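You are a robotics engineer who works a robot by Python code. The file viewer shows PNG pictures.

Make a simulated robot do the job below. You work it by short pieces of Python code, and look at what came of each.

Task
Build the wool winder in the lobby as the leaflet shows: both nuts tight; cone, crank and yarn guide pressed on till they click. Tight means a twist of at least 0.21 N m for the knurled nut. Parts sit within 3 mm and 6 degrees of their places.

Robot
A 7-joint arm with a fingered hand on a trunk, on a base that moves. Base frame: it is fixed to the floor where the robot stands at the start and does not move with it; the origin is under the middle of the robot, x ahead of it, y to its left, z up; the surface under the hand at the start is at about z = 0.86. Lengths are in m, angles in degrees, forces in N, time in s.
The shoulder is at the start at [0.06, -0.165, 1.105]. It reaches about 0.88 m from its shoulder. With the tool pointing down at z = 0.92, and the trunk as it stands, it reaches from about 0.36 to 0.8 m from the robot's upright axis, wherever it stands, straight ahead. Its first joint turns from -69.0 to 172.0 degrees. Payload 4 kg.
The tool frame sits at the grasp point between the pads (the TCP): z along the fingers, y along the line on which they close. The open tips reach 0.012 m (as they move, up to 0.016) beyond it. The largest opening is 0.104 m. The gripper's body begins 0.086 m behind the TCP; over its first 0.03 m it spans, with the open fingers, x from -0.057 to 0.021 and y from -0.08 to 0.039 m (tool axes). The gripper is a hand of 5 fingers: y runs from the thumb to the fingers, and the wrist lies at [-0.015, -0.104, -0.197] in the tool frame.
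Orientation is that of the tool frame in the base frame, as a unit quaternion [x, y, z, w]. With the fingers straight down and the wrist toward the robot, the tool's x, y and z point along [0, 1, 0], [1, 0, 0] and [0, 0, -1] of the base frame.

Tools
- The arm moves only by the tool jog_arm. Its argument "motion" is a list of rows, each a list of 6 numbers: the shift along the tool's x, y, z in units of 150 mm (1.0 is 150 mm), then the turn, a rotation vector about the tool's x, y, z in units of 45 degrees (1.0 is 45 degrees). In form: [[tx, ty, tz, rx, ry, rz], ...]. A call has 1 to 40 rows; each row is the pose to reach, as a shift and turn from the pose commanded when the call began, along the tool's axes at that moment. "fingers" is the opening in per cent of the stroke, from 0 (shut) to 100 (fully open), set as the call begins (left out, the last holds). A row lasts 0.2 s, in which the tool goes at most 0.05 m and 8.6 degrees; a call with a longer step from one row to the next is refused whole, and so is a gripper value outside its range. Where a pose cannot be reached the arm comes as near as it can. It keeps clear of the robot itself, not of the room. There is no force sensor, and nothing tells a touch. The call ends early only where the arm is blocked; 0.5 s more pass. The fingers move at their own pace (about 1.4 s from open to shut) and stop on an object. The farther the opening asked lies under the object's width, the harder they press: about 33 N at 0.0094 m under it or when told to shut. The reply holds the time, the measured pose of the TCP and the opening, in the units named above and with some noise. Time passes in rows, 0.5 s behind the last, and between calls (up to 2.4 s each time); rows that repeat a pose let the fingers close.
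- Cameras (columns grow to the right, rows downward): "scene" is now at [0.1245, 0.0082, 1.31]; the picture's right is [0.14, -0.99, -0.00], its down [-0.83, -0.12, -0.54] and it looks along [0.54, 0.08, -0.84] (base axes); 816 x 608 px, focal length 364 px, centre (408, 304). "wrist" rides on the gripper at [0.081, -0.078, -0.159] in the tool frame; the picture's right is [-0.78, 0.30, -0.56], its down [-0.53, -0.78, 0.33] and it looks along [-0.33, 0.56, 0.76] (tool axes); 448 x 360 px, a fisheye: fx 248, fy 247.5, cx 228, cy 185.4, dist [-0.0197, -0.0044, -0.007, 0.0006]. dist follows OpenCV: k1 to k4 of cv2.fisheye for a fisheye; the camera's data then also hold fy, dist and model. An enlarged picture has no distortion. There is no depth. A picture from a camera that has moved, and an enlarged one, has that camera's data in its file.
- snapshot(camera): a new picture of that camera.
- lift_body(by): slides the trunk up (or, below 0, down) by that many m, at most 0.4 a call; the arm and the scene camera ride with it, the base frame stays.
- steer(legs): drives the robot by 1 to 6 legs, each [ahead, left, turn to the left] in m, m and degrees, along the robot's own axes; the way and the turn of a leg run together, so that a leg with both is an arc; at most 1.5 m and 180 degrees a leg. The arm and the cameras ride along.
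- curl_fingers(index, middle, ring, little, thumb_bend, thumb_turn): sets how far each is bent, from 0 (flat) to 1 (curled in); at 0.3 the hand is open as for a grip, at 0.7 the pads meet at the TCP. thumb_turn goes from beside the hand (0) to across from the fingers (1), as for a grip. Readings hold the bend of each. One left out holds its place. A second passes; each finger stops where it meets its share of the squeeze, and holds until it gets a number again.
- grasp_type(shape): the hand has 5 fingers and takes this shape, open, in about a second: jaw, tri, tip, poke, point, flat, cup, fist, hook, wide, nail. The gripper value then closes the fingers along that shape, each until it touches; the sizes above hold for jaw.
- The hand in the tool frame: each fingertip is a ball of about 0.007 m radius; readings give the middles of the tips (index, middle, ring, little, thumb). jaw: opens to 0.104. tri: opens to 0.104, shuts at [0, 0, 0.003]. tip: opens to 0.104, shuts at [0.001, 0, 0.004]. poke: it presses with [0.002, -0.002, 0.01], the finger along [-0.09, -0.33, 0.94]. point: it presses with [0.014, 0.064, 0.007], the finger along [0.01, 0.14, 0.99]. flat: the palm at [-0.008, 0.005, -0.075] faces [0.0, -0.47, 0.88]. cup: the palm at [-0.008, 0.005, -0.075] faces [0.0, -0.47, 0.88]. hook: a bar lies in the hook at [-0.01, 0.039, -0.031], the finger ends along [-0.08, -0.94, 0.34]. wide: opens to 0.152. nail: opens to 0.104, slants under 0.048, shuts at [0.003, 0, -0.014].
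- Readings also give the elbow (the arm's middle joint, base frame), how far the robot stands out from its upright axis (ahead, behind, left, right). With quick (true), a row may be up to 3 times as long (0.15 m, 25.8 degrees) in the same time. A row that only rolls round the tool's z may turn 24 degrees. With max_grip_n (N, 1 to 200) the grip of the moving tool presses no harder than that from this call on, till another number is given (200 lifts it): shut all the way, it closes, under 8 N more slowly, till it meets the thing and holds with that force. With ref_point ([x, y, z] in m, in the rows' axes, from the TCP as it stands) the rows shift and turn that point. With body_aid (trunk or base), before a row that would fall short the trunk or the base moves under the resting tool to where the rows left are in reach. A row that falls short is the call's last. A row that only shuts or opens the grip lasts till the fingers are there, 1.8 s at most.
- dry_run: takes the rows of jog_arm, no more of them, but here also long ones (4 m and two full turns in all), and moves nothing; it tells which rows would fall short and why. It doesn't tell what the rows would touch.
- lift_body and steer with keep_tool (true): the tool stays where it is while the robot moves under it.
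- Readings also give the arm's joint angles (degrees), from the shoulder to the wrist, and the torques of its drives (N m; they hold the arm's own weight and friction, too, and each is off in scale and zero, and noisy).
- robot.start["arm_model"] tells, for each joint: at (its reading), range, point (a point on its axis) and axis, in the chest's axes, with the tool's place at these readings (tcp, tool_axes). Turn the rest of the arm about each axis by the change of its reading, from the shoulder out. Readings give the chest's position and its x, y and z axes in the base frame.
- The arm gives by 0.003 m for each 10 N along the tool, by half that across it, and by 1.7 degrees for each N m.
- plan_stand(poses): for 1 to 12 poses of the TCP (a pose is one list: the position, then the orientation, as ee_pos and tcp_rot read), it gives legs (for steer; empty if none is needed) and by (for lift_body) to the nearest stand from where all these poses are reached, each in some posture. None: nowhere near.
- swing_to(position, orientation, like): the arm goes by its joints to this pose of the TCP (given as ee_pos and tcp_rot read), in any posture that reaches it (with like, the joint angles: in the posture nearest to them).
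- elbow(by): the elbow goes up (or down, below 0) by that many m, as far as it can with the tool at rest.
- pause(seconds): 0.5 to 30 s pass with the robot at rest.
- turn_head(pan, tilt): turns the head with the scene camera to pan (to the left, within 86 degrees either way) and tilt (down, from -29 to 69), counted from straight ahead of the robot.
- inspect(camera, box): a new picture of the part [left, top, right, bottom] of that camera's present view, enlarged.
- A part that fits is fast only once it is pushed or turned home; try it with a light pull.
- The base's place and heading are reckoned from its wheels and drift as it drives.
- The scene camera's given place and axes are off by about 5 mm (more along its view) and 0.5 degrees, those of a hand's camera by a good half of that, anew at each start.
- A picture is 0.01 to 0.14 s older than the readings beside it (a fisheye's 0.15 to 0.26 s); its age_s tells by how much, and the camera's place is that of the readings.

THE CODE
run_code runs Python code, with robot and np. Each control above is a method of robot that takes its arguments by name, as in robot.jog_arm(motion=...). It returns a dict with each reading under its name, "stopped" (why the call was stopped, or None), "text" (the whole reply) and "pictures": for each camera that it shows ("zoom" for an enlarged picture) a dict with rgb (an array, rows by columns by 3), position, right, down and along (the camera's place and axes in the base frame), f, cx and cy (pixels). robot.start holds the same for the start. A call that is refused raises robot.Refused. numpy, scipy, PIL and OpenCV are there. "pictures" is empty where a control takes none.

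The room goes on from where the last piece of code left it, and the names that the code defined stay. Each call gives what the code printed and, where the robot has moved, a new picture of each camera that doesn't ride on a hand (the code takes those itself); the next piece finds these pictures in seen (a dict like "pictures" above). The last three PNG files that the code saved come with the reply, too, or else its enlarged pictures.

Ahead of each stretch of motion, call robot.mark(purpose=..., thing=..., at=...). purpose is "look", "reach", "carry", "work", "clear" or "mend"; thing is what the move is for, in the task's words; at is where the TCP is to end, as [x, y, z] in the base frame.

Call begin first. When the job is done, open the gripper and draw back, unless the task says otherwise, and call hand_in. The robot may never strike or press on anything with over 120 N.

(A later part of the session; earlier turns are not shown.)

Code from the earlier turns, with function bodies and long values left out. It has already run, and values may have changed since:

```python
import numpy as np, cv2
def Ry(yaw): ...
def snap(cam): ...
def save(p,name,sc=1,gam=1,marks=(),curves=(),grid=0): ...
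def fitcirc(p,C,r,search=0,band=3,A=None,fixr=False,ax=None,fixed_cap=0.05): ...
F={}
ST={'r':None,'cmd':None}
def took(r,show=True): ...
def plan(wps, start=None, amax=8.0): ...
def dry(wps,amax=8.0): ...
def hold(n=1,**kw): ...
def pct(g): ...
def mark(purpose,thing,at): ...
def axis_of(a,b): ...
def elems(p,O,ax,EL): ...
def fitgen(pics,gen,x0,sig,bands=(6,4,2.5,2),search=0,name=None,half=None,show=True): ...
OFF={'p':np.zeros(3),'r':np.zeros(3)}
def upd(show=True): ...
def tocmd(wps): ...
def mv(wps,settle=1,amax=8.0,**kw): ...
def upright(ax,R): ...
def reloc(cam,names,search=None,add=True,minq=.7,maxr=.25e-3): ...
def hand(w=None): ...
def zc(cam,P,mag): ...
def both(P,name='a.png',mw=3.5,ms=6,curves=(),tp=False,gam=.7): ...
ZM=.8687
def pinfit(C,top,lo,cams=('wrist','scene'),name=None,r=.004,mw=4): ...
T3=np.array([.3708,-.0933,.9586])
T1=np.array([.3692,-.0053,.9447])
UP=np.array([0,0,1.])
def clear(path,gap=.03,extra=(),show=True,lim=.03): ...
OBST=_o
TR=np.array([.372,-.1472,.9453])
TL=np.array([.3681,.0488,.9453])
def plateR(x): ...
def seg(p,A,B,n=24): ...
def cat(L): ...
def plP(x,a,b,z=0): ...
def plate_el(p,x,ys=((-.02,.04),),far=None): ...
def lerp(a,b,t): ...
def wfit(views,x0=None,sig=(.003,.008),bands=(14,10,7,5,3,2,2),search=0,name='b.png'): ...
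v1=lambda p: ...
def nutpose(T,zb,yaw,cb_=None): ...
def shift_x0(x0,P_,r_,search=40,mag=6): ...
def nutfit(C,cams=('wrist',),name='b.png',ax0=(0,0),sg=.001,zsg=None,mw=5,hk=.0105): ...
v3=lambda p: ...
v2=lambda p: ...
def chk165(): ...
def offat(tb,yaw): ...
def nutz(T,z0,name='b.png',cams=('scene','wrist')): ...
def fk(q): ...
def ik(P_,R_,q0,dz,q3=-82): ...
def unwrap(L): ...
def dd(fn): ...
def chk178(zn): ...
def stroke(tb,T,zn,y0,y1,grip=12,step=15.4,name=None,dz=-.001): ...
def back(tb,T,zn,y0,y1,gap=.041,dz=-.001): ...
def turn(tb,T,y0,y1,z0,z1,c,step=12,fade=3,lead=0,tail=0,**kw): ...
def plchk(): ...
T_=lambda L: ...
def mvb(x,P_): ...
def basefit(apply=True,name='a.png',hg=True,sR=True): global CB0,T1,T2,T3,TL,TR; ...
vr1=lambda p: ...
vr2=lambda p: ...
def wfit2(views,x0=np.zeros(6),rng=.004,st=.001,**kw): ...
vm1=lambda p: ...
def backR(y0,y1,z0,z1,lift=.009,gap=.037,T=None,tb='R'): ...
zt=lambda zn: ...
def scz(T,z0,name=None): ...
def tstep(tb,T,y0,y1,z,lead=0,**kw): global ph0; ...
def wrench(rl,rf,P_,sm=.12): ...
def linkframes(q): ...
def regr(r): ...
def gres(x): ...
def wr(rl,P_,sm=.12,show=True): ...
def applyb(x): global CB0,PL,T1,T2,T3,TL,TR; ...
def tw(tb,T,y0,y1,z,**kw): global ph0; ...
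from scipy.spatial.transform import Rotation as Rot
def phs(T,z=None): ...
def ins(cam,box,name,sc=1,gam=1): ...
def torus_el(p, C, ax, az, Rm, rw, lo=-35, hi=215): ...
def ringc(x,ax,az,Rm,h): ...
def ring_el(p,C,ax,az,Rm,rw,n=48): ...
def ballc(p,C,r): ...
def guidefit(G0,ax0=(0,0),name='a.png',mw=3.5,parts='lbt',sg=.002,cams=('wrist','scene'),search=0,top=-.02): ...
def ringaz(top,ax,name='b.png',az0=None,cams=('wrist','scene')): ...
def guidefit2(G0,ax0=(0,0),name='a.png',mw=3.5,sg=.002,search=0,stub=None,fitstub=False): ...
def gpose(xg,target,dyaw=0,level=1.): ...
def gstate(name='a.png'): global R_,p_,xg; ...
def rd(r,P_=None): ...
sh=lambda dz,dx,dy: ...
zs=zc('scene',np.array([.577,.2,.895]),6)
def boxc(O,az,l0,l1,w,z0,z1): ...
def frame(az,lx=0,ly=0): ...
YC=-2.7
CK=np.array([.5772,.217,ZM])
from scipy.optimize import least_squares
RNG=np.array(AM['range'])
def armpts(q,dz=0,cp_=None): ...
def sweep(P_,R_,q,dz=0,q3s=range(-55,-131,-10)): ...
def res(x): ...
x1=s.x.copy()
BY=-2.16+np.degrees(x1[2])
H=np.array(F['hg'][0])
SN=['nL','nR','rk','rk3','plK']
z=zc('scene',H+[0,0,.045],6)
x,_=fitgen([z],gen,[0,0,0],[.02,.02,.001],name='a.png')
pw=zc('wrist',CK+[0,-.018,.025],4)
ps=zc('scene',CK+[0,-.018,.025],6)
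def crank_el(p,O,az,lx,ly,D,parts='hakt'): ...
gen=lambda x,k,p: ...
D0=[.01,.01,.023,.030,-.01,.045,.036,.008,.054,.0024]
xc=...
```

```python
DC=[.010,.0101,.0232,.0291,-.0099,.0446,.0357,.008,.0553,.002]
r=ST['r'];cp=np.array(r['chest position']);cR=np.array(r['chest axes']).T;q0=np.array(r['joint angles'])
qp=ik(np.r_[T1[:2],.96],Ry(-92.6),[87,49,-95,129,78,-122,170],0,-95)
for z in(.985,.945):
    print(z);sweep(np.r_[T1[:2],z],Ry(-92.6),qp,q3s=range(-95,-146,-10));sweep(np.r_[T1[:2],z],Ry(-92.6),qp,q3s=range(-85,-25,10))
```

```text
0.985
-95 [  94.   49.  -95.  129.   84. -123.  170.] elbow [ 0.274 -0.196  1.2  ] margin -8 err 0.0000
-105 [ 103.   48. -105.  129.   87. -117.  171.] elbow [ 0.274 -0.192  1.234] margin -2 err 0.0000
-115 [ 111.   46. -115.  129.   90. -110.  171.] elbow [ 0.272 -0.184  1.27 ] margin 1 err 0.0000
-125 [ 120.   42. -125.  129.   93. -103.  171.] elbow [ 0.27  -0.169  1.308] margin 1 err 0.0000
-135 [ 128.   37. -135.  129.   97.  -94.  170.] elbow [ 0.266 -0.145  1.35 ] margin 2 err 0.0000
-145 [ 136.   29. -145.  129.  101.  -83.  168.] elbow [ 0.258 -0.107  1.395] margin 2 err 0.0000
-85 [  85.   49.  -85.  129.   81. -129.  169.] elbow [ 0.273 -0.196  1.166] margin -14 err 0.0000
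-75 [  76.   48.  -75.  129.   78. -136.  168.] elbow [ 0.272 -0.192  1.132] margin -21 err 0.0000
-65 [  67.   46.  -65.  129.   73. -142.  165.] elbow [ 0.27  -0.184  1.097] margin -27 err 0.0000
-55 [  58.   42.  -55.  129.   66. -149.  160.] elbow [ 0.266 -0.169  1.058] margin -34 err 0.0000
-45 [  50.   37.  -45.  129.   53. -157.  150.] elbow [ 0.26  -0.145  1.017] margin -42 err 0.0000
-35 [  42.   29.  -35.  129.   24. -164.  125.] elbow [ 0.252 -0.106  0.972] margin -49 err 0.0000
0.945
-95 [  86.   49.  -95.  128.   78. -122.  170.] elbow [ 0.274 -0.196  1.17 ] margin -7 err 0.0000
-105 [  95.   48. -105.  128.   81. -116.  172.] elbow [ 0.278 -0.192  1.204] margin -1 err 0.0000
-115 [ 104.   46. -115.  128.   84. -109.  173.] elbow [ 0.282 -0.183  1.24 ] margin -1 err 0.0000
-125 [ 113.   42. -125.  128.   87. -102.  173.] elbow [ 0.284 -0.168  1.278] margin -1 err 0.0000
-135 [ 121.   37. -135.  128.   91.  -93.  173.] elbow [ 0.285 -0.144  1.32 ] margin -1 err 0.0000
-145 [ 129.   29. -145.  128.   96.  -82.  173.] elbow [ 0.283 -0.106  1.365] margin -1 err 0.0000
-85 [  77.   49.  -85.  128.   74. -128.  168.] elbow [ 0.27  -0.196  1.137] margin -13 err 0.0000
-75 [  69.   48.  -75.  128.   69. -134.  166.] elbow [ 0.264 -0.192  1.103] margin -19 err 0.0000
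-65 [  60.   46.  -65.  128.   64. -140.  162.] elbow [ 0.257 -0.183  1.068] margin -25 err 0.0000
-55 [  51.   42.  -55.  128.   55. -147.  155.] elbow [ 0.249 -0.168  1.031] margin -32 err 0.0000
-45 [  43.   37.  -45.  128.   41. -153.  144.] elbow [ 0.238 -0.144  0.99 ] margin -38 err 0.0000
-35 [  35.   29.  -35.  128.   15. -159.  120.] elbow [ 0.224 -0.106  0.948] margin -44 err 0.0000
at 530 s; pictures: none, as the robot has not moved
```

```python
def ikb(P_,R_,q0,d,q3):
    def res(q):
        p,R,pts,_=fk(q);return np.r_[(cp+d+cR@p-P_)*1e3,Rot.from_matrix(cR@R@R_.T).as_rotvec()*200,(q[2]-q3)*.1]
    q=least_squares(res,q0).x;return q,cp+d+cR@fk(q)[2][3],np.abs(res(q)[:3]).max()
qa=ik(np.r_[T1[:2],.96],Ry(-92.6),qp,0,-120)
for d in([0,0,0],[0,0,-.08],[0,0,.1],[-.06,0,0],[-.1,0,0],[-.1,.04,0],[0,.04,0]):
    d=np.array(d,float)
    for q3 in(-100,-115):
        q,el,e=ikb(np.r_[T1[:2],.945],Ry(-92.6),qa,d,q3);q2,el2,e2=ikb(np.r_[CK[:2],.899],Ry(.6),q0,d,q3)
        print(d,q3,q.round(0),el.round(2),'%.1f'%e,'| pick',q2.round(0),el2.round(2),'%.1f'%e2)
PK=np.array([.5769,.2152,.8992])
W=[(PK+[0,0,.03],.6,.02),(PK,.6,.02),(PK+[-.005,-.005,.04],.6,.02),(np.array([.48,.13,1.0]),-35,.04),(np.r_[T1[:2]+[.02,.03],1.005],-82,.04),(np.r_[T1[:2],.99],-92.6,.02),(np.r_[T1[:2],.935],-92.6,.02)]
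dry(tocmd(W))
```

```text
[0. 0. 0.] -100 [  91.   49. -100.  128.   79. -119.  171.] [ 0.28 -0.19  1.19] 0.0 | pick [  86.   27. -100.   96.   48.  -69.   81.] [ 0.35 -0.09  1.16] 0.0
[0. 0. 0.] -115 [ 104.   46. -115.  128.   84. -109.  173.] [ 0.28 -0.18  1.24] 0.0 | pick [  97.   23. -115.   96.   54.  -60.   89.] [ 0.35 -0.07  1.22] 0.0
[ 0.    0.   -0.08] -100 [ 105.   49. -100.  128.   92. -122.  169.] [ 0.27 -0.19  1.17] 0.0 | pick [  96.   27. -100.   99.   58.  -72.   78.] [ 0.35 -0.09  1.14] 0.0
[ 0.    0.   -0.08] -115 [ 119.   46. -115.  128.   96. -112.  168.] [ 0.26 -0.18  1.22] 0.0 | pick [ 108.   24. -115.   99.   65.  -61.   84.] [ 0.34 -0.07  1.2 ] 0.0
[0.  0.  0.1] -100 [  74.   47. -100.  122.   63. -115.  170.] [ 0.27 -0.19  1.22] 0.0 | pick [  73.   24. -100.   89.   36.  -63.   82.] [ 0.34 -0.07  1.19] 0.0
[0.  0.  0.1] -115 [  87.   44. -115.  122.   69. -105.  175.] [ 0.29 -0.18  1.26] 0.0 | pick [  84.   21. -115.   89.   42.  -57.   92.] [ 0.36 -0.06  1.24] 0.0
[-0.06  0.    0.  ] -100 [  92.   45. -100.  116.   76. -117.  162.] [ 0.23 -0.18  1.19] 0.0 | pick [  86.   22. -100.   82.   52.  -62.   72.] [ 0.3  -0.06  1.16] 0.0
[-0.06  0.    0.  ] -115 [ 104.   42. -115.  116.   82. -107.  164.] [ 0.24 -0.17  1.24] 0.0 | pick [  96.   19. -115.   82.   60.  -54.   79.] [ 0.3  -0.05  1.21] 0.0
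[-0.1  0.   0. ] -100 [  92.   42. -100.  107.   74. -115.  156.] [ 0.2  -0.17  1.19] 0.0 | pick [  86.   17. -100.   70.   56.  -58.   65.] [ 0.27 -0.04  1.16] 0.0
[-0.1  0.   0. ] -115 [ 103.   39. -115.  107.   81. -106.  158.] [ 0.21 -0.15  1.24] 0.0 | pick [  95.   15. -115.   70.   66.  -50.   70.] [ 0.27 -0.02  1.2 ] 0.0
[-0.1   0.04  0.  ] -100 [  92.   48. -100.  108.   71. -114.  150.] [ 0.18 -0.15  1.19] 0.0 | pick [  86.   23. -100.   73.   57.  -57.   63.] [ 0.26 -0.03  1.16] 0.0
[-0.1   0.04  0.  ] -115 [ 103.   45. -115.  108.   78. -106.  153.] [ 0.18 -0.14  1.24] 0.0 | pick [  95.   20. -115.   73.   65.  -49.   68.] [ 0.26 -0.01  1.21] 0.0
[0.   0.04 0.  ] -100 [  91.   56. -100.  129.   75. -118.  164.] [ 0.24 -0.18  1.19] 0.0 | pick [  86.   33. -100.   99.   48.  -67.   78.] [ 0.33 -0.08  1.16] 0.0
[0.   0.04 0.  ] -115 [ 104.   54. -115.  129.   79. -110.  166.] [ 0.25 -0.18  1.23] 0.0 | pick [  97.   30. -115.   99.   53.  -59.   86.] [ 0.34 -0.07  1.22] 0.0
every row is in reach
fingertips at the last pose, as now bent (base frame): [[0.368, -0.05, 0.933], [0.351, -0.05, 0.933], [0.338, 0.016, 0.993], [0.327, 0.018, 0.999], [0.365, 0.068, 0.935]]
at 530 s; pictures: scene
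```

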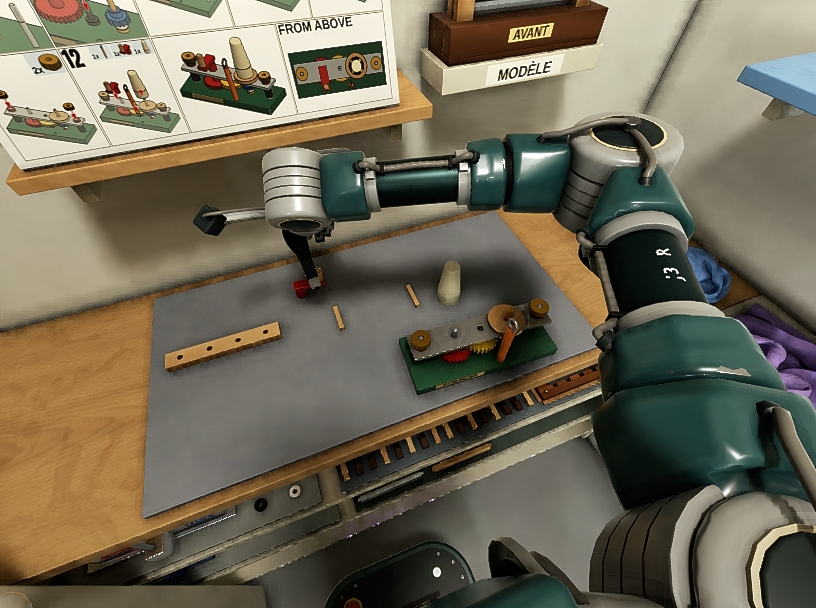

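```python
for y in(-95,-98,-102):
    W=[(PK+[0,0,.03],.6,.02),(PK,.6,.02),(PK+[-.005,-.005,.04],.6,.02),(np.array([.48,.13,1.0]),-35,.04),(np.r_[T1[:2]+[.02,.03],1.005],-82,.04),(np.r_[T1[:2],.99],y,.02),(np.r_[T1[:2],.94],y,.02)]
    print(y);dry(tocmd(W))
```

```text
-95
would fall short: row 21 (row 21: joint 3, 7 at its end (1 is at the shoulder); short by 0.009 m and 0.0 degrees; another posture of the arm reaches the last pose; with body_aid the robot looks for a place from which the rows are in reach)
fingertips at the last pose, as now bent (base frame): [[0.366, -0.05, 0.938], [0.349, -0.049, 0.938], [0.338, 0.018, 0.998], [0.328, 0.019, 1.004], [0.368, 0.068, 0.94]]
-98
would fall short: row 21 (row 21: joint 3, 7 at its end (1 is at the shoulder); short by 0.02 m and 0.0 degrees; another posture of the arm reaches the last pose; with body_aid the robot looks for a place from which the rows are in reach)
fingertips at the last pose, as now bent (base frame): [[0.363, -0.05, 0.938], [0.346, -0.049, 0.938], [0.339, 0.019, 0.998], [0.328, 0.021, 1.004], [0.371, 0.068, 0.94]]
-102
would fall short: row 21, 22 (row 21: joint 3, 7 at its end (1 is at the shoulder); short by 0.016 m and 0.0 degrees; another posture of the arm reaches the last pose; with body_aid the robot looks for a place from which the rows are in reach)
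fingertips at the last pose, as now bent (base frame): [[0.359, -0.05, 0.938], [0.342, -0.047, 0.938], [0.34, 0.02, 0.998], [0.329, 0.024, 1.004], [0.375, 0.067, 0.94]]
at 530 s; pictures: scene
```

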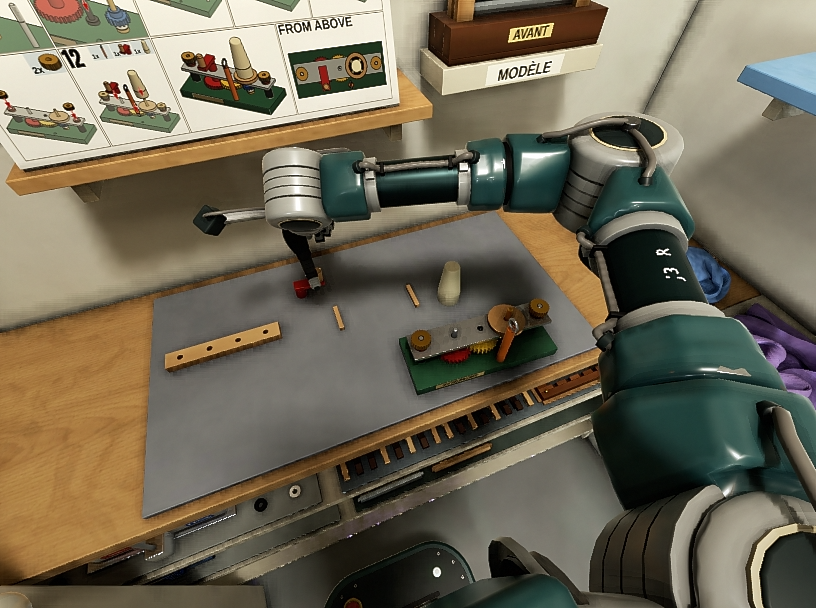

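```python
YC=.6;OFF['p']=np.array([.0003,.0002,-.0012]);OFF['r']=OFF['r']*0
W=[(PK+[-.002,-.004,.035],YC,.022),(PK+[0,0,.004],YC,.011)]
pl=plan(W);clear(pl,.04)
mark('reach','crank',PK)
r=mv(W,settle=1,fingers=pct(.04));print(r['fingertips'])
took(robot.pause(seconds=.5),False)
reloc('wrist',['rk','rk2','rk3'],add=False,minq=.5,search=14);reloc('scene',SN,add=False);upd()
both(CK+[0,-.015,.025],'b.png',3.5,6)
```

```text
clearance mm (row, sphere): {'crank': (8, 4, 25), 'knob': (5, 4, 36)} of 5
t 532.7 pos [0.5753, 0.2152, 0.9042] yaw 0.6 tilt 0.23 gap 0.0407 stop None 
   q [85.0, 27.3, -97.7, 97.8, 47.2, -71.1, 79.6] elbow [0.3459, -0.0907, 1.158] chest [-0.0184, 0.2125, 1.1866]
[[0.0077, 0.027, 0.004], [-0.0088, 0.0267, 0.0031], [-0.0249, -0.0071, -0.0547], [-0.0371, -0.0084, -0.0622], [-0.0005, -0.0282, 0.0026]]
wrist reloc [-1.2  0.3 -1.2 -0.3 -1.3 -0. ] {'rk2': 0.01}
scene reloc [ 0.6 -0.1  0.2  0.2  0.5 -0. ] {'nL': 0.07, 'nR': 0.08, 'rk': 0.03, 'rk3': 0.02, 'plK': 0.05}
hand [0.5761 0.2149 0.9058] yaw 0.71 down [-0.13 -0.46] off [-0.5 -0.1  1.4] [-0.46  0.13  0.11]
at 533 s; pictures: scene, b.png
```

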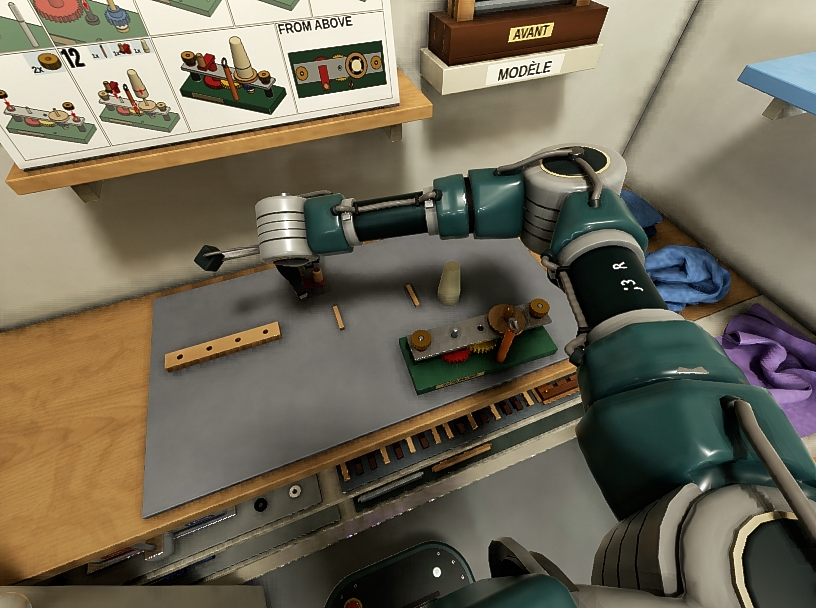

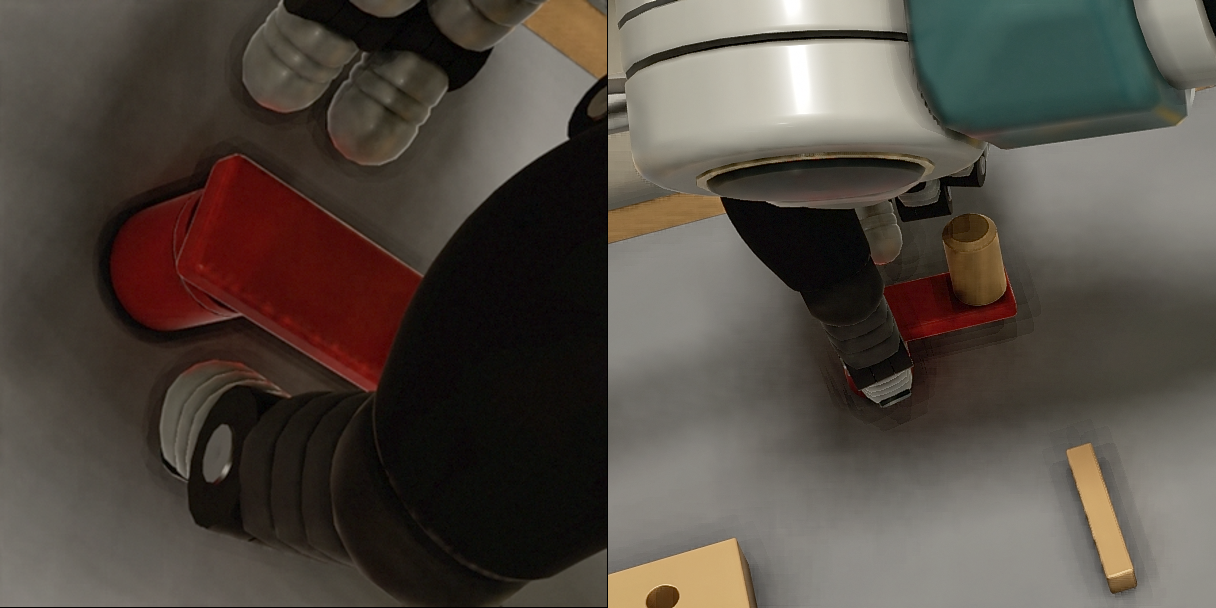

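```python
CK=np.array([.5769,.2173,ZM]);XC=[np.radians(-89.4),0,np.radians(-2.7)]
F['rk4']=[np.array([.5053,.2884,.8827]),.00454]
z4=zc('scene',F['rk4'][0],6);f=fitcirc(z4,F['rk4'][0],.00454,8);print(f['C'],f['q']);F['rk4'][0]=f['C']
pics=[zc('wrist',CK+[0,-.008,.02],4),zc('wrist',(F['rk4'][0]+F['rk2'][0])/2,3)]
def crank_w(p,O,az,lx,ly,D):
    rh,w,z0,z1,l0,l1,lk,rk,zk,ch=D;e,f,ax=frame(az,lx,ly);P=lambda a,b,z:O+e*a+f*b+ax*z;s=np.sign((p['position']-O)@f);rr=.0004
    return cat([elems(p,O,ax,[('c',rh-.0002,.0003,0,75),('l',rh,.002,.012)]),seg(p,P(l0+.002,-s*(w-rr),z1-rr),P(.018,-s*(w-rr),z1-rr),24),seg(p,P(.004,s*(w-rr),z0+rr),P(.022,s*(w-rr),z0+rr),20),seg(p,P(l0+rr,-s*(w-.002),z0+rr),P(l0+rr,s*(w-.002),z0+rr),12)])
def gen(x,k,p):
    Rm=Rot.from_rotvec(x[3:6]).as_matrix();T=lambda P_:Rm@(P_-CK)+CK+x[:3]
    if k==0: return crank_w(p,T(CK),XC[0]+x[5],XC[1]+x[4],XC[2]-x[3],DC)
    return cat([elems(p,T(F[n][0]),UP,[('c',F[n][1],0,0,180,1.2)]) for n in('rk2','rk4')])
x,_=fitgen(pics,gen,np.zeros(6),[.003]*3+[.004]*3,bands=(10,8,6,4,3,2,2),name='a.png')
p_,R_=hand();pt=Rot.from_rotvec(-x[3:6]).as_matrix()@(p_-CK-x[:3])+CK;print('hand',pt.round(4),'target',PK,np.degrees(x[3:]).round(2))
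```

```text
[0.5053 0.2884 0.8827] 1.0
fit [-0.0002 -0.0004  0.0013  0.003  -0.0032 -0.0013] sd [0.04 0.04 0.11 2.04 2.28 0.47] q [np.float64(0.95), np.float64(0.98)]
hand [0.5764 0.2154 0.9045] target [0.5769 0.2152 0.8992] [ 0.17 -0.18 -0.08]
at 533 s; pictures: a.png
```

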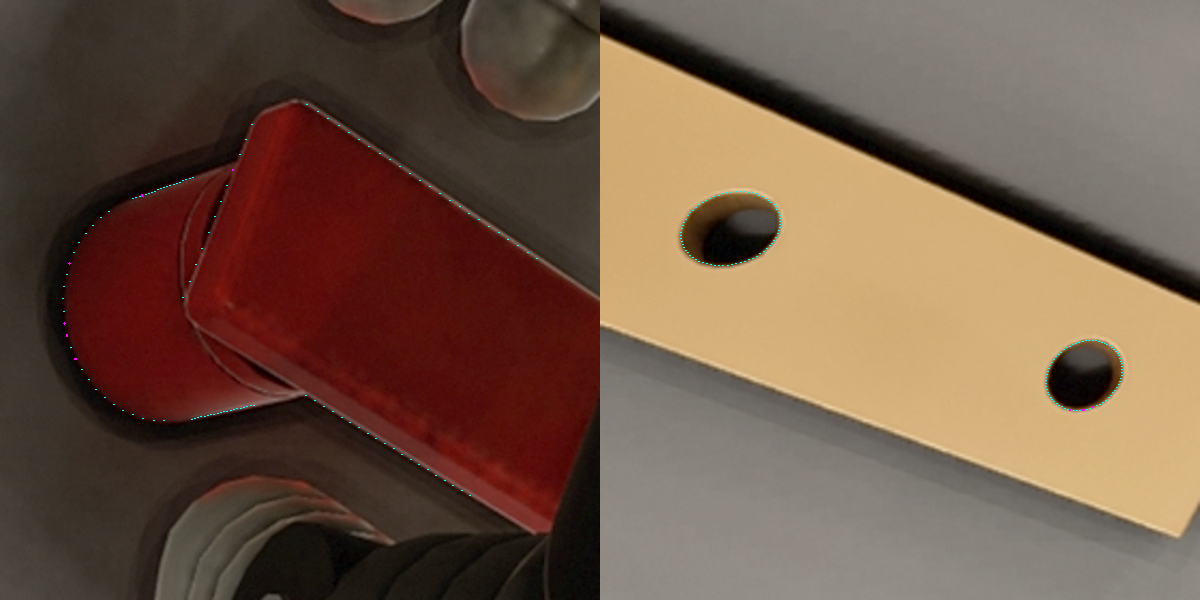

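```python
OFF['p']=OFF['p']+(pt-p_);OFF['r']=OFF['r']-x[3:6]
PK=np.array([.5767,.2143,.8990])
r=mv([(PK,YC,.004)],settle=0,fingers=pct(.031))
r=hold(1,fingers=0,max_grip_n=15);print(r['fingertips'],r['bend'])
reloc('wrist',['rk2','rk4'],add=False,minq=.5,search=14);reloc('scene',SN,add=False);upd()
both(CK+[0,-.015,.025],'b.png',3.5,6)
```

```text
t 534.1 pos [0.5753, 0.2137, 0.898] yaw 0.7 tilt 0.36 gap 0.0305 stop None 
   q [84.2, 27.7, -97.8, 97.9, 46.4, -70.2, 79.9] elbow [0.3429, -0.0926, 1.1534] chest [-0.0184, 0.2125, 1.1866]
t 535.6 pos [0.5755, 0.2136, 0.8982] yaw 0.7 tilt 0.26 gap 0.0138 stop None 
   q [84.2, 27.7, -97.8, 97.9, 46.4, -70.2, 79.9] elbow [0.3429, -0.0926, 1.1534] chest [-0.0183, 0.2125, 1.1866]
[[0.0087, 0.0139, 0.0039], [-0.0088, 0.0149, 0.0036], [-0.0252, -0.0065, -0.0613], [-0.0362, -0.007, -0.0669], [0.0006, -0.0145, 0.0031]] [0.64, 0.64, 0.99, 1.0, 0.65, 1.0]
wrist reloc [-1.2  1.1 -0.7 -1.1 -0.7  0.2] {'rk2': 0.02, 'rk4': 0.03}
scene reloc [ 0.6 -0.1  0.1  0.1  0.6 -0.1] {'nL': 0.06, 'nR': 0.07, 'rk': 0.02, 'rk3': 0.01, 'plK': 0.06}
hand [0.5759 0.2137 0.8984] yaw 0.52 down [-0.1   0.07] off [-1.  -0.2 -0.6] [-0.56  0.41  0.11]
at 536 s; pictures: scene, b.png
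```

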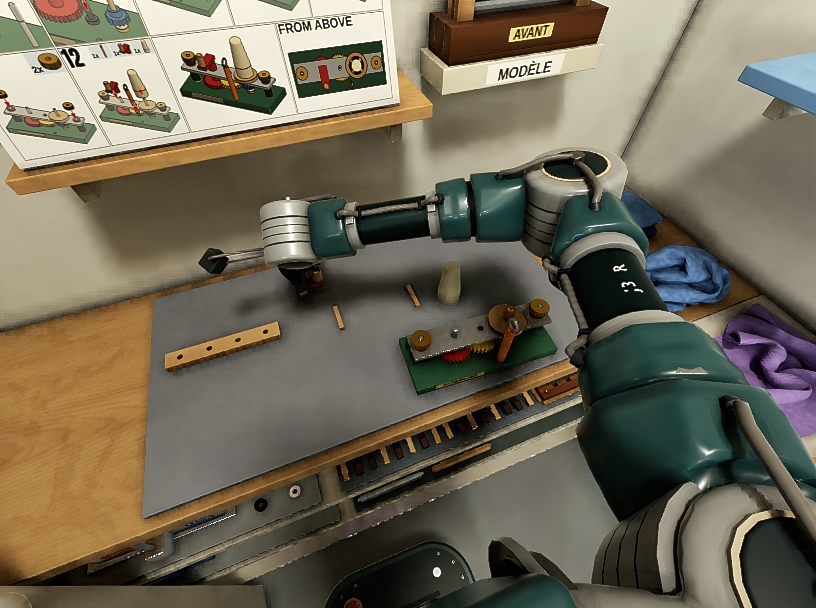

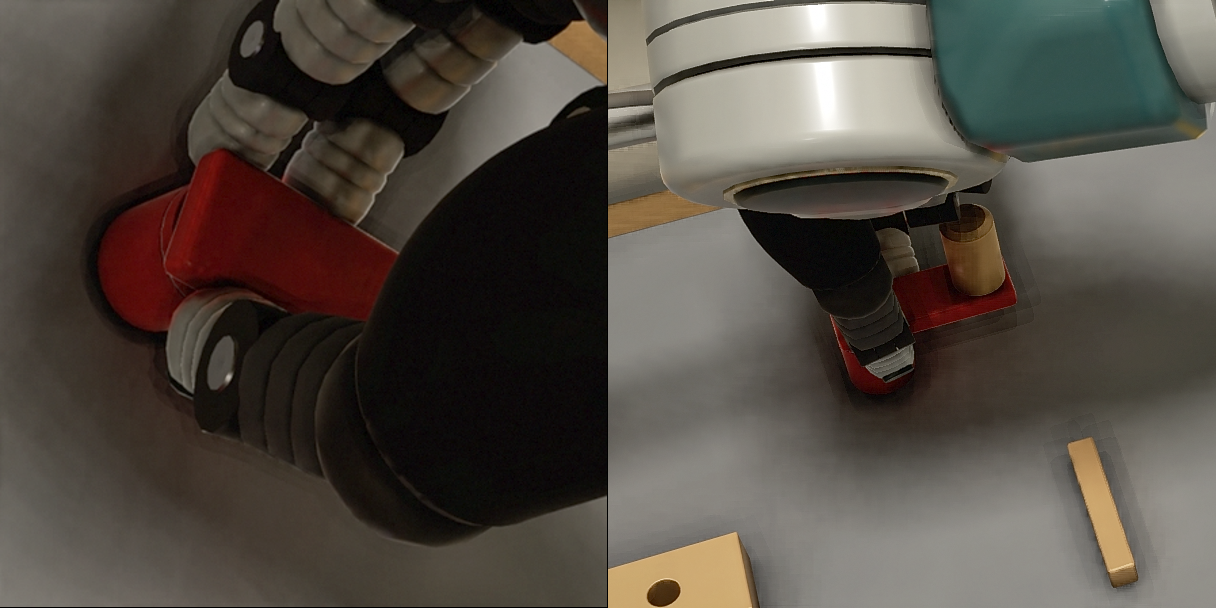

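```python
def crank_s(p,O,az,lx,ly,D,arm=True):
    rh,w,z0,z1,l0,l1,lk,rk,zk,ch=D;e,f,ax=frame(az,lx,ly);P=lambda a,b,z:O+e*a+f*b+ax*z;s=np.sign((p['position']-O)@f);rr=.0004
    L=[elems(p,O+e*lk,ax,[('l',rk,z1+.008,zk-.003),('c',rk,z1,0,60),('c',rk,zk-ch,0,50)])]
    if arm: L+=[seg(p,P(.016,s*(w-rr),z0+rr),P(l1-.003,s*(w-rr),z0+rr),30),seg(p,P(.017,-s*(w-rr),z1-rr),P(.026,-s*(w-rr),z1-rr),10)]
    return cat(L)
def crank_w2(p,O,az,lx,ly,D):
    rh,w,z0,z1,l0,l1,lk,rk,zk,ch=D;e,f,ax=frame(az,lx,ly);P=lambda a,b,z:O+e*a+f*b+ax*z;s=np.sign((p['position']-O)@f);rr=.0004
    return cat([elems(p,O,ax,[('c',rh-.0002,.0003,0,75),('l',rh,.002,.007)]),seg(p,P(l0+.003,-s*(w-rr),z1-rr),P(.022,-s*(w-rr),z1-rr),30),seg(p,P(l0+rr,-s*(w-.003),z0+rr),P(l0+rr,s*(w-.003),z0+rr),12)])
def crankfit(x0,name='a.png',cams=('wrist','scene'),sg=(.002,.03),search=0,mw=4):
    e,f,ax=frame(*x0[3:6]);pics=[zc(c,np.array(x0[:3])+ax*.02+e*(.004 if c=='wrist' else .02),mw if c=='wrist' else 6) for c in cams]
    gen=lambda x,k,p:(crank_w2 if cams[k]=='wrist' else crank_s)(p,x[:3],x[3],x[4],x[5],DC)
    x,_=fitgen(pics,gen,list(x0),[sg[0]]*3+[sg[1]]*3,bands=(10,8,6,4,3,2,2),name=name,search=search);p_,R_=hand();e,f,ax=frame(*x[3:6])
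    print('hub bottom',x[:3].round(4),'az %.1f'%np.degrees(x[3]),'lean',np.degrees(x[4:6]).round(2),'in hand',(R_.T@(x[:3]-p_)).round(4),'ax',(R_.T@ax).round(3),'e',(R_.T@e).round(3));return x
xk=crankfit([*CK,XC[0],0,-.02])
```

```text
fit [ 0.5757  0.2171  0.8699 -1.5133 -0.011  -0.0245] sd [0.11 0.11 0.23 3.94 3.58 2.5 ] q [np.float64(0.74), np.float64(0.8)]
hub bottom [0.5757 0.2171 0.8699] az -86.7 lean [-0.63 -1.41] in hand [ 0.0033 -0.0001  0.0285] ax [-0.023 -0.013 -1.   ] e [-0.999  0.049  0.023]
at 536 s; pictures: a.png
```

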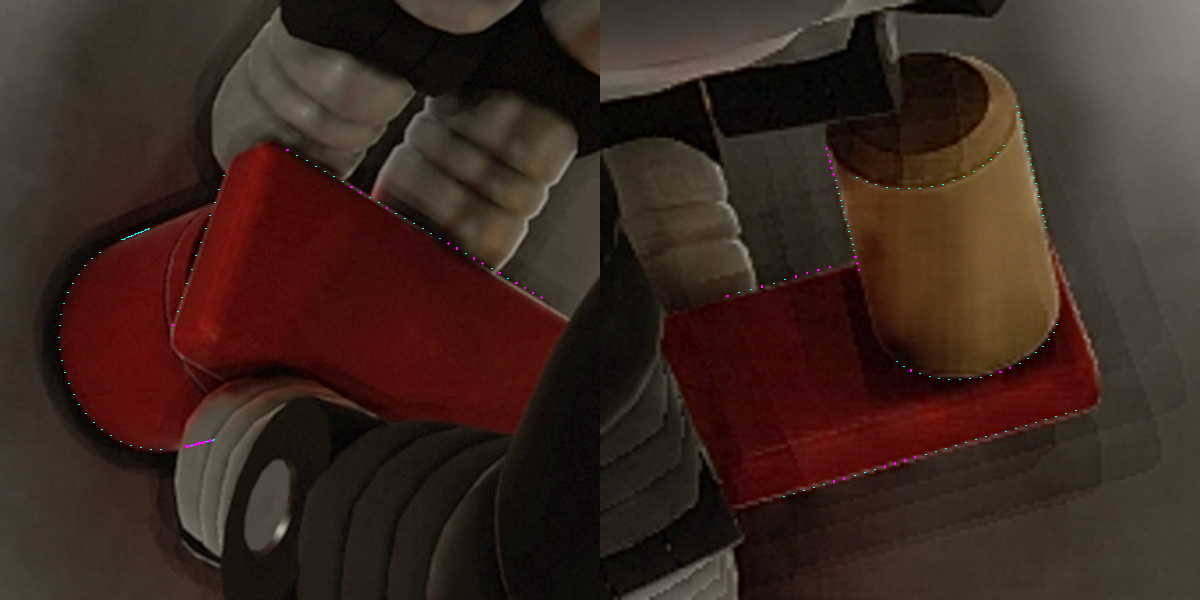

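```python
p_,R_=hand()
mark('carry','crank',p_+[-.09,0,.06])
r=mv([(p_+[0,0,.012],R_,.008),(p_+[-.004,0,.06],R_,.02)],settle=0)
b0=np.array(r['robot x, y, heading']);e0=np.array(r['ee_pos'])
took(robot.steer(legs=[[-.09,0,0]]));r=ST['r'];b1=np.array(r['robot x, y, heading']);print(b0,b1,e0,r['ee_pos'])
Rz=Rot.from_euler('z',b1[2]-b0[2],degrees=True).as_matrix();pc,Rc=ST['cmd']
ST['cmd']=(Rz@(pc-np.r_[b0[:2],0])+np.r_[b1[:2],0],Rz@Rc);print(ST['cmd'][0])
reloc('scene',SN,add=False,search=30)
```

```text
t 536.9 pos [0.5715, 0.2155, 0.9579] yaw 0.7 tilt 0.36 gap 0.0138 stop None 
   q [87.6, 28.5, -94.0, 100.4, 50.8, -74.8, 77.7] elbow [0.3426, -0.0984, 1.1808] chest [-0.0175, 0.2127, 1.1983]
t 538.4 pos [0.4824, 0.2139, 0.9582] yaw 0.6 tilt 0.49 gap 0.0138 stop None 
   q [87.7, 28.8, -93.9, 100.7, 50.7, -74.7, 77.8] elbow [0.257, -0.0989, 1.1836] chest [-0.1069, 0.2128, 1.1977]
[-0.0229  0.2149 -0.2   ] [-0.1138  0.2197 -0.3   ] [0.5715 0.2155 0.9579] [0.4824, 0.2139, 0.9582]
[0.482  0.2177 0.9589]
scene reloc [ 0.8  0.2 -0.3 -0.6  0.5  0.1] {'nL': 0.07, 'nR': 0.09, 'rk': 0.04, 'rk3': 0.04, 'plK': 0.12}
at 538 s; pictures: scene, 4161_zoom.png, 4162_zoom.png, 4163_zoom.png
```

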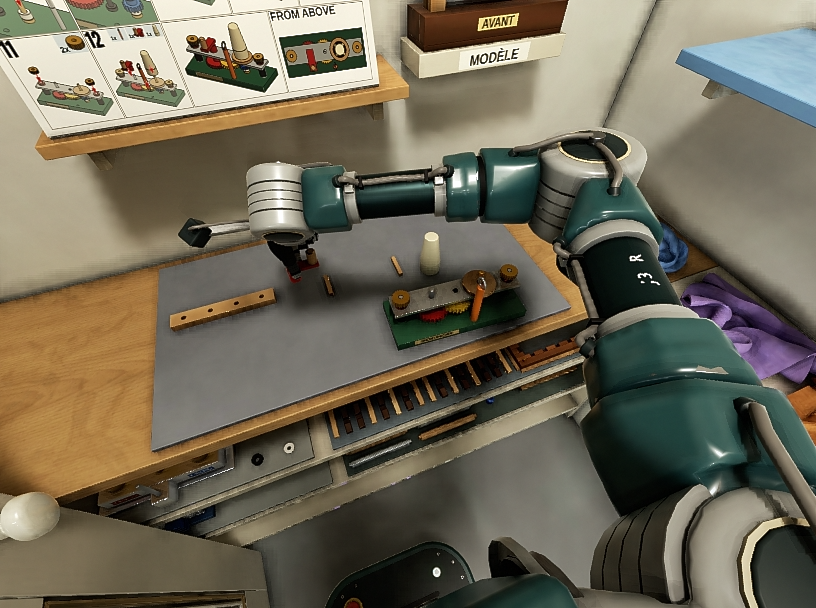

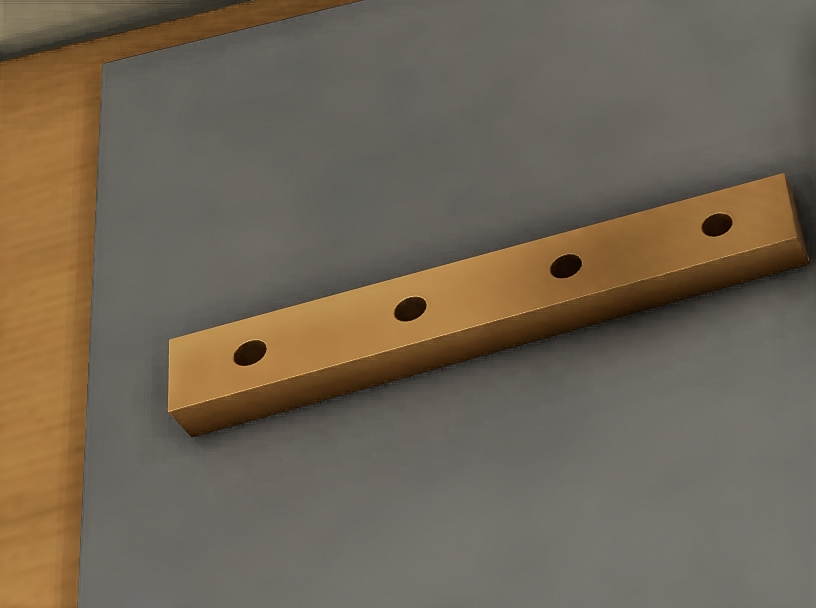

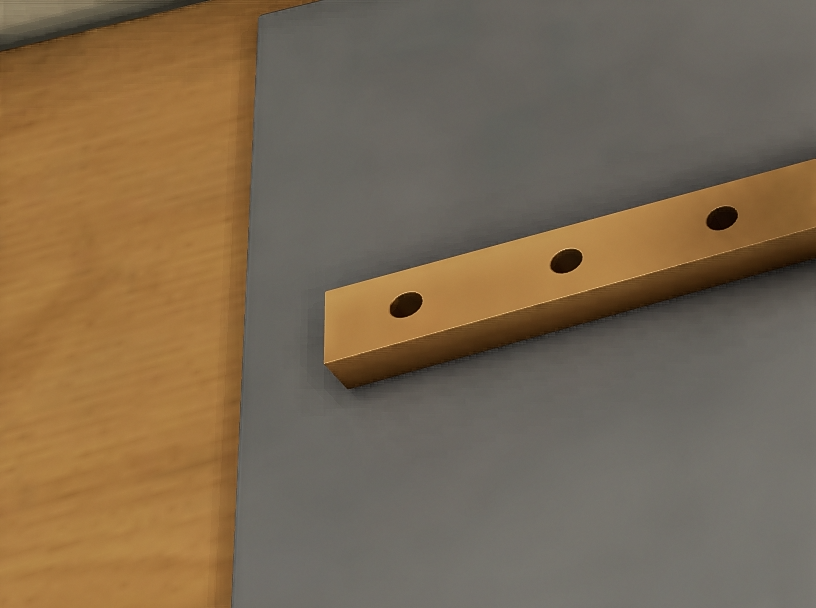

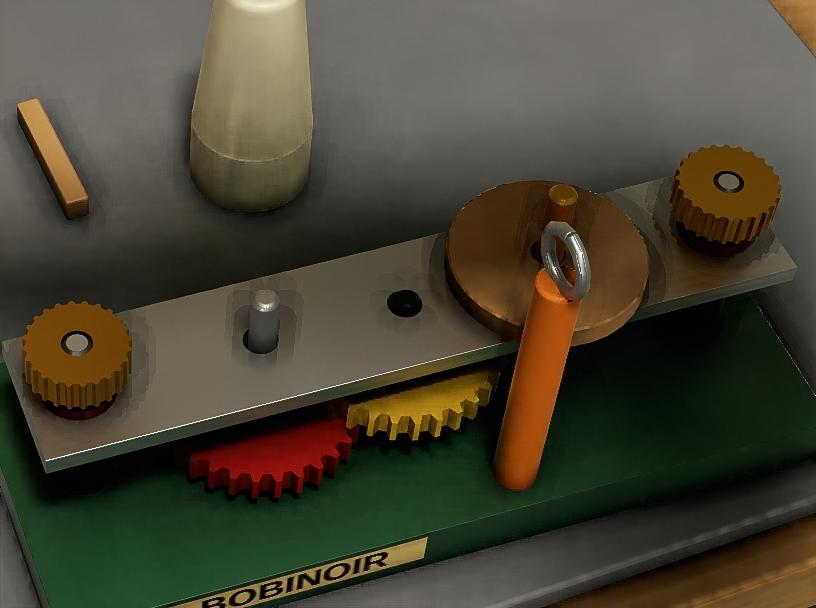

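```python
ST['cmd']=(pc+np.array(r['ee_pos'])-e0,Rz@Rc)
reloc('wrist',['rk2','rk4','rk'],add=False,minq=.5,search=20);upd();p_,R_=hand()
xk=crankfit([*(p_+R_@np.array([.0033,-.0001,.0285])),np.radians(-86.7),-.011,-.0245],name='b.png')
xp,_=pinfit(T1,T1[2],.018,cams=('scene',),name='a.png');print('axle top - nominal',((xp[:3]-T1)*1e3).round(2))
def elbows(pl,q3s=(-95,-115),every=2):
    r=ST['r'];global cp,cR
    cp=np.array(r['chest position']);cR=np.array(r['chest axes']).T
    for q3 in q3s:
        q=np.array(r['joint angles']);out=[]
        for P_,R in pl[::every]+[pl[-1]]:
            q=ik(P_,R,q,0,q3);out.append((armpts(q)[0][3].round(2).tolist(),int(np.minimum(q-RNG[:,0],RNG[:,1]-q).min())))
        print(q3,out)
```

```text
wrist reloc [-2.5 -0.2  2.2  0.1 -0.5 -0.7] {'rk2': 0.01, 'rk4': 0.07, 'rk': 0.04}
hand [0.4838 0.2146 0.9564] yaw 0.62 down [0.2  0.35] off [ 0.   2.3 -2.9] [-0.27  0.12  0.31]
fit [ 0.4837  0.2179  0.9277 -1.5379 -0.0035 -0.025 ] sd [0.11 0.11 0.23 5.06 4.59 2.5 ] q [np.float64(0.64), np.float64(0.78)]
hub bottom [0.4837 0.2179 0.9277] az -88.1 lean [-0.2  -1.43] in hand [ 0.0031 -0.0002  0.0287] ax [-0.019 -0.    -1.   ] e [-1.     0.022  0.019]
fit [0.364  0.0083 0.9446 0.0008 0.0015] sd [0.71 0.35 0.91 4.91 4.58] q [np.float64(0.68)]
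axle top - nominal [ 0.08 -0.32 -0.12]
at 538 s; pictures: b.png, a.png
```

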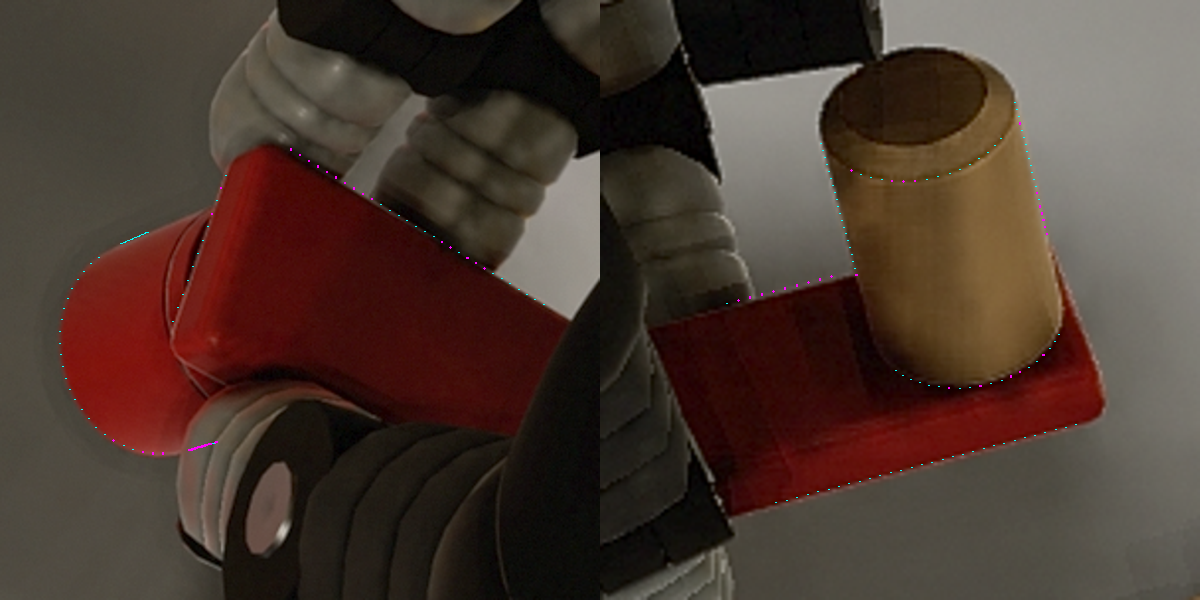

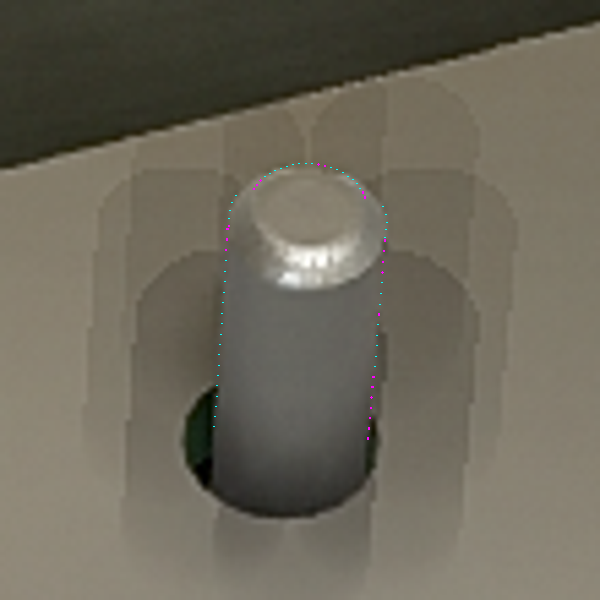

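```python
A1=np.array([.3640,.0083,.9447])
def kpose(x,target,az,level=1.):
    p_,R_=hand();e,f,ax=frame(*x[3:6]);ct=R_.T@(x[:3]-p_)
    R1=Rot.from_rotvec(level*Rot.from_matrix(upright(ax,R_)@R_.T).as_rotvec()).as_matrix()
    d=0 if az is None else (np.radians(az)-x[3]+np.pi)%(2*np.pi)-np.pi
    Rn=Rot.from_euler('z',d).as_matrix()@R1@R_
    return lambda dz:(target+[0,0,dz]-Rn@ct,Rn)
AZK=BY-180
xk2=xk.copy();xk2[3]=np.radians(-87.6)
pk=kpose(xk2,A1,AZK)
W=[(np.array([.455,.15,.995]),-30,.03),(np.array([.39,.045,1.005]),-80,.03),(*pk(.026),.015),(*pk(.010),.008)]
for k in('crank','knob'): OBST.pop(k,None)
ex=[(.003,0,z,.01) for z in(.008,.019)]+[(-.033,0,z,.011) for z in(0,-.016)]
pl=plan(W);dry(tocmd(W+[(*pk(-.035),.01)]));clear(pl,.016,extra=ex);clear([pk(-.02)],.034);elbows(pl+[pk(-.02)],every=3);print(len(pl))
```

```text
every row is in reach
fingertips at the last pose, as now bent (base frame): [[0.368, -0.008, 0.937], [0.35, -0.008, 0.937], [0.337, 0.012, 1.008], [0.326, 0.015, 1.013], [0.362, 0.021, 0.938]]
clearance mm (row, sphere): {'h1': (10, 15, 39), 'plate': (29, 15, 39)} of 16
clearance mm (row, sphere): {'sL': (17, 0, 21), 'h1': (12, 0, 21), 'h2': (19, 0, 25), 'nL': (6, 0, 21), 'plate': (16, 0, 25), 'ring': (27, 0, 31)} of 1
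-95 [([0.25, -0.1, 1.19], 35), ([0.25, -0.11, 1.21], 19), ([0.24, -0.12, 1.22], 7), ([0.23, -0.14, 1.22], -1), ([0.21, -0.16, 1.21], -6), ([0.21, -0.17, 1.2], -5), ([0.21, -0.17, 1.18], -4)]
-115 [([0.25, -0.09, 1.27], 32), ([0.24, -0.09, 1.29], 32), ([0.24, -0.11, 1.29], 21), ([0.23, -0.13, 1.29], 11), ([0.21, -0.15, 1.28], 7), ([0.21, -0.16, 1.27], 6), ([0.22, -0.16, 1.25], 8)]
16
at 538 s; pictures: scene
```

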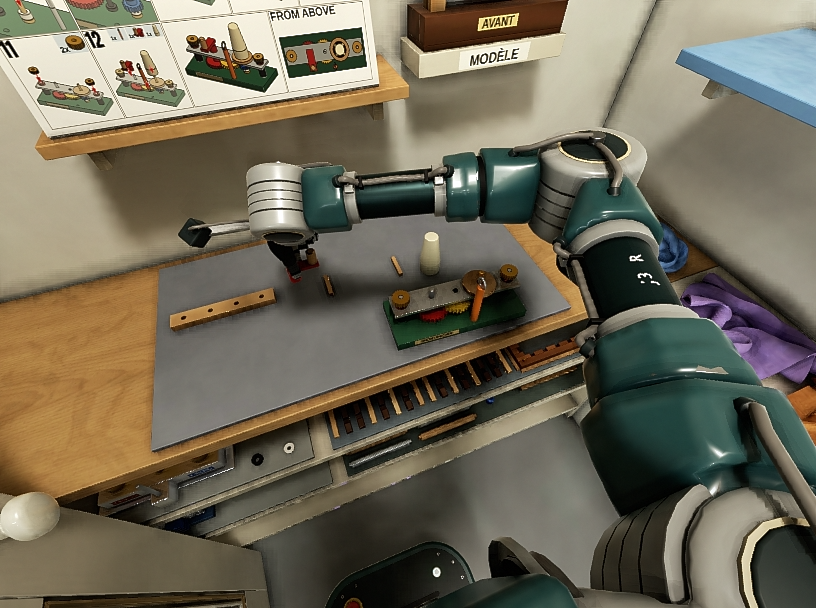

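```python
mark('carry','crank',pk(.010)[0])
r=mv(W,settle=0,max_grip_n=18)
took(robot.pause(seconds=.5),False)
save(snap('wrist'),'c.png',2)
reloc('scene',SN,add=False);reloc('wrist',['nL','nR','plK'],add=False,search=20);upd();p_,R_=hand()
both(A1+[0,0,.01],'b.png',3.5,6)
```

```text
t 542.1 pos [0.3592, 0.0051, 0.9861] yaw -94.4 tilt 1.49 gap 0.0123 stop None 
   q [113.9, 38.0, -122.3, 110.2, 90.6, -103.0, 159.1] elbow [0.2076, -0.1482, 1.2988] chest [-0.1068, 0.2115, 1.1972]
scene reloc [ 0.8  0.2 -0.4 -0.6  0.5  0.1] {'nL': 0.08, 'nR': 0.07, 'rk': 0.04, 'rk3': 0.04, 'plK': 0.09}
wrist reloc [-0.2  0.4 -1.8 -0.2 -1.6  1. ] {'nL': 0.09, 'nR': 0.1, 'plK': 0.23}
hand [0.3601 0.0057 0.9868] yaw -94.46 down [-1.45  0.49] off [-1.3 -0.4  0.4] [0.11 0.5  0.26]
at 543 s; pictures: scene, c.png, b.png
```

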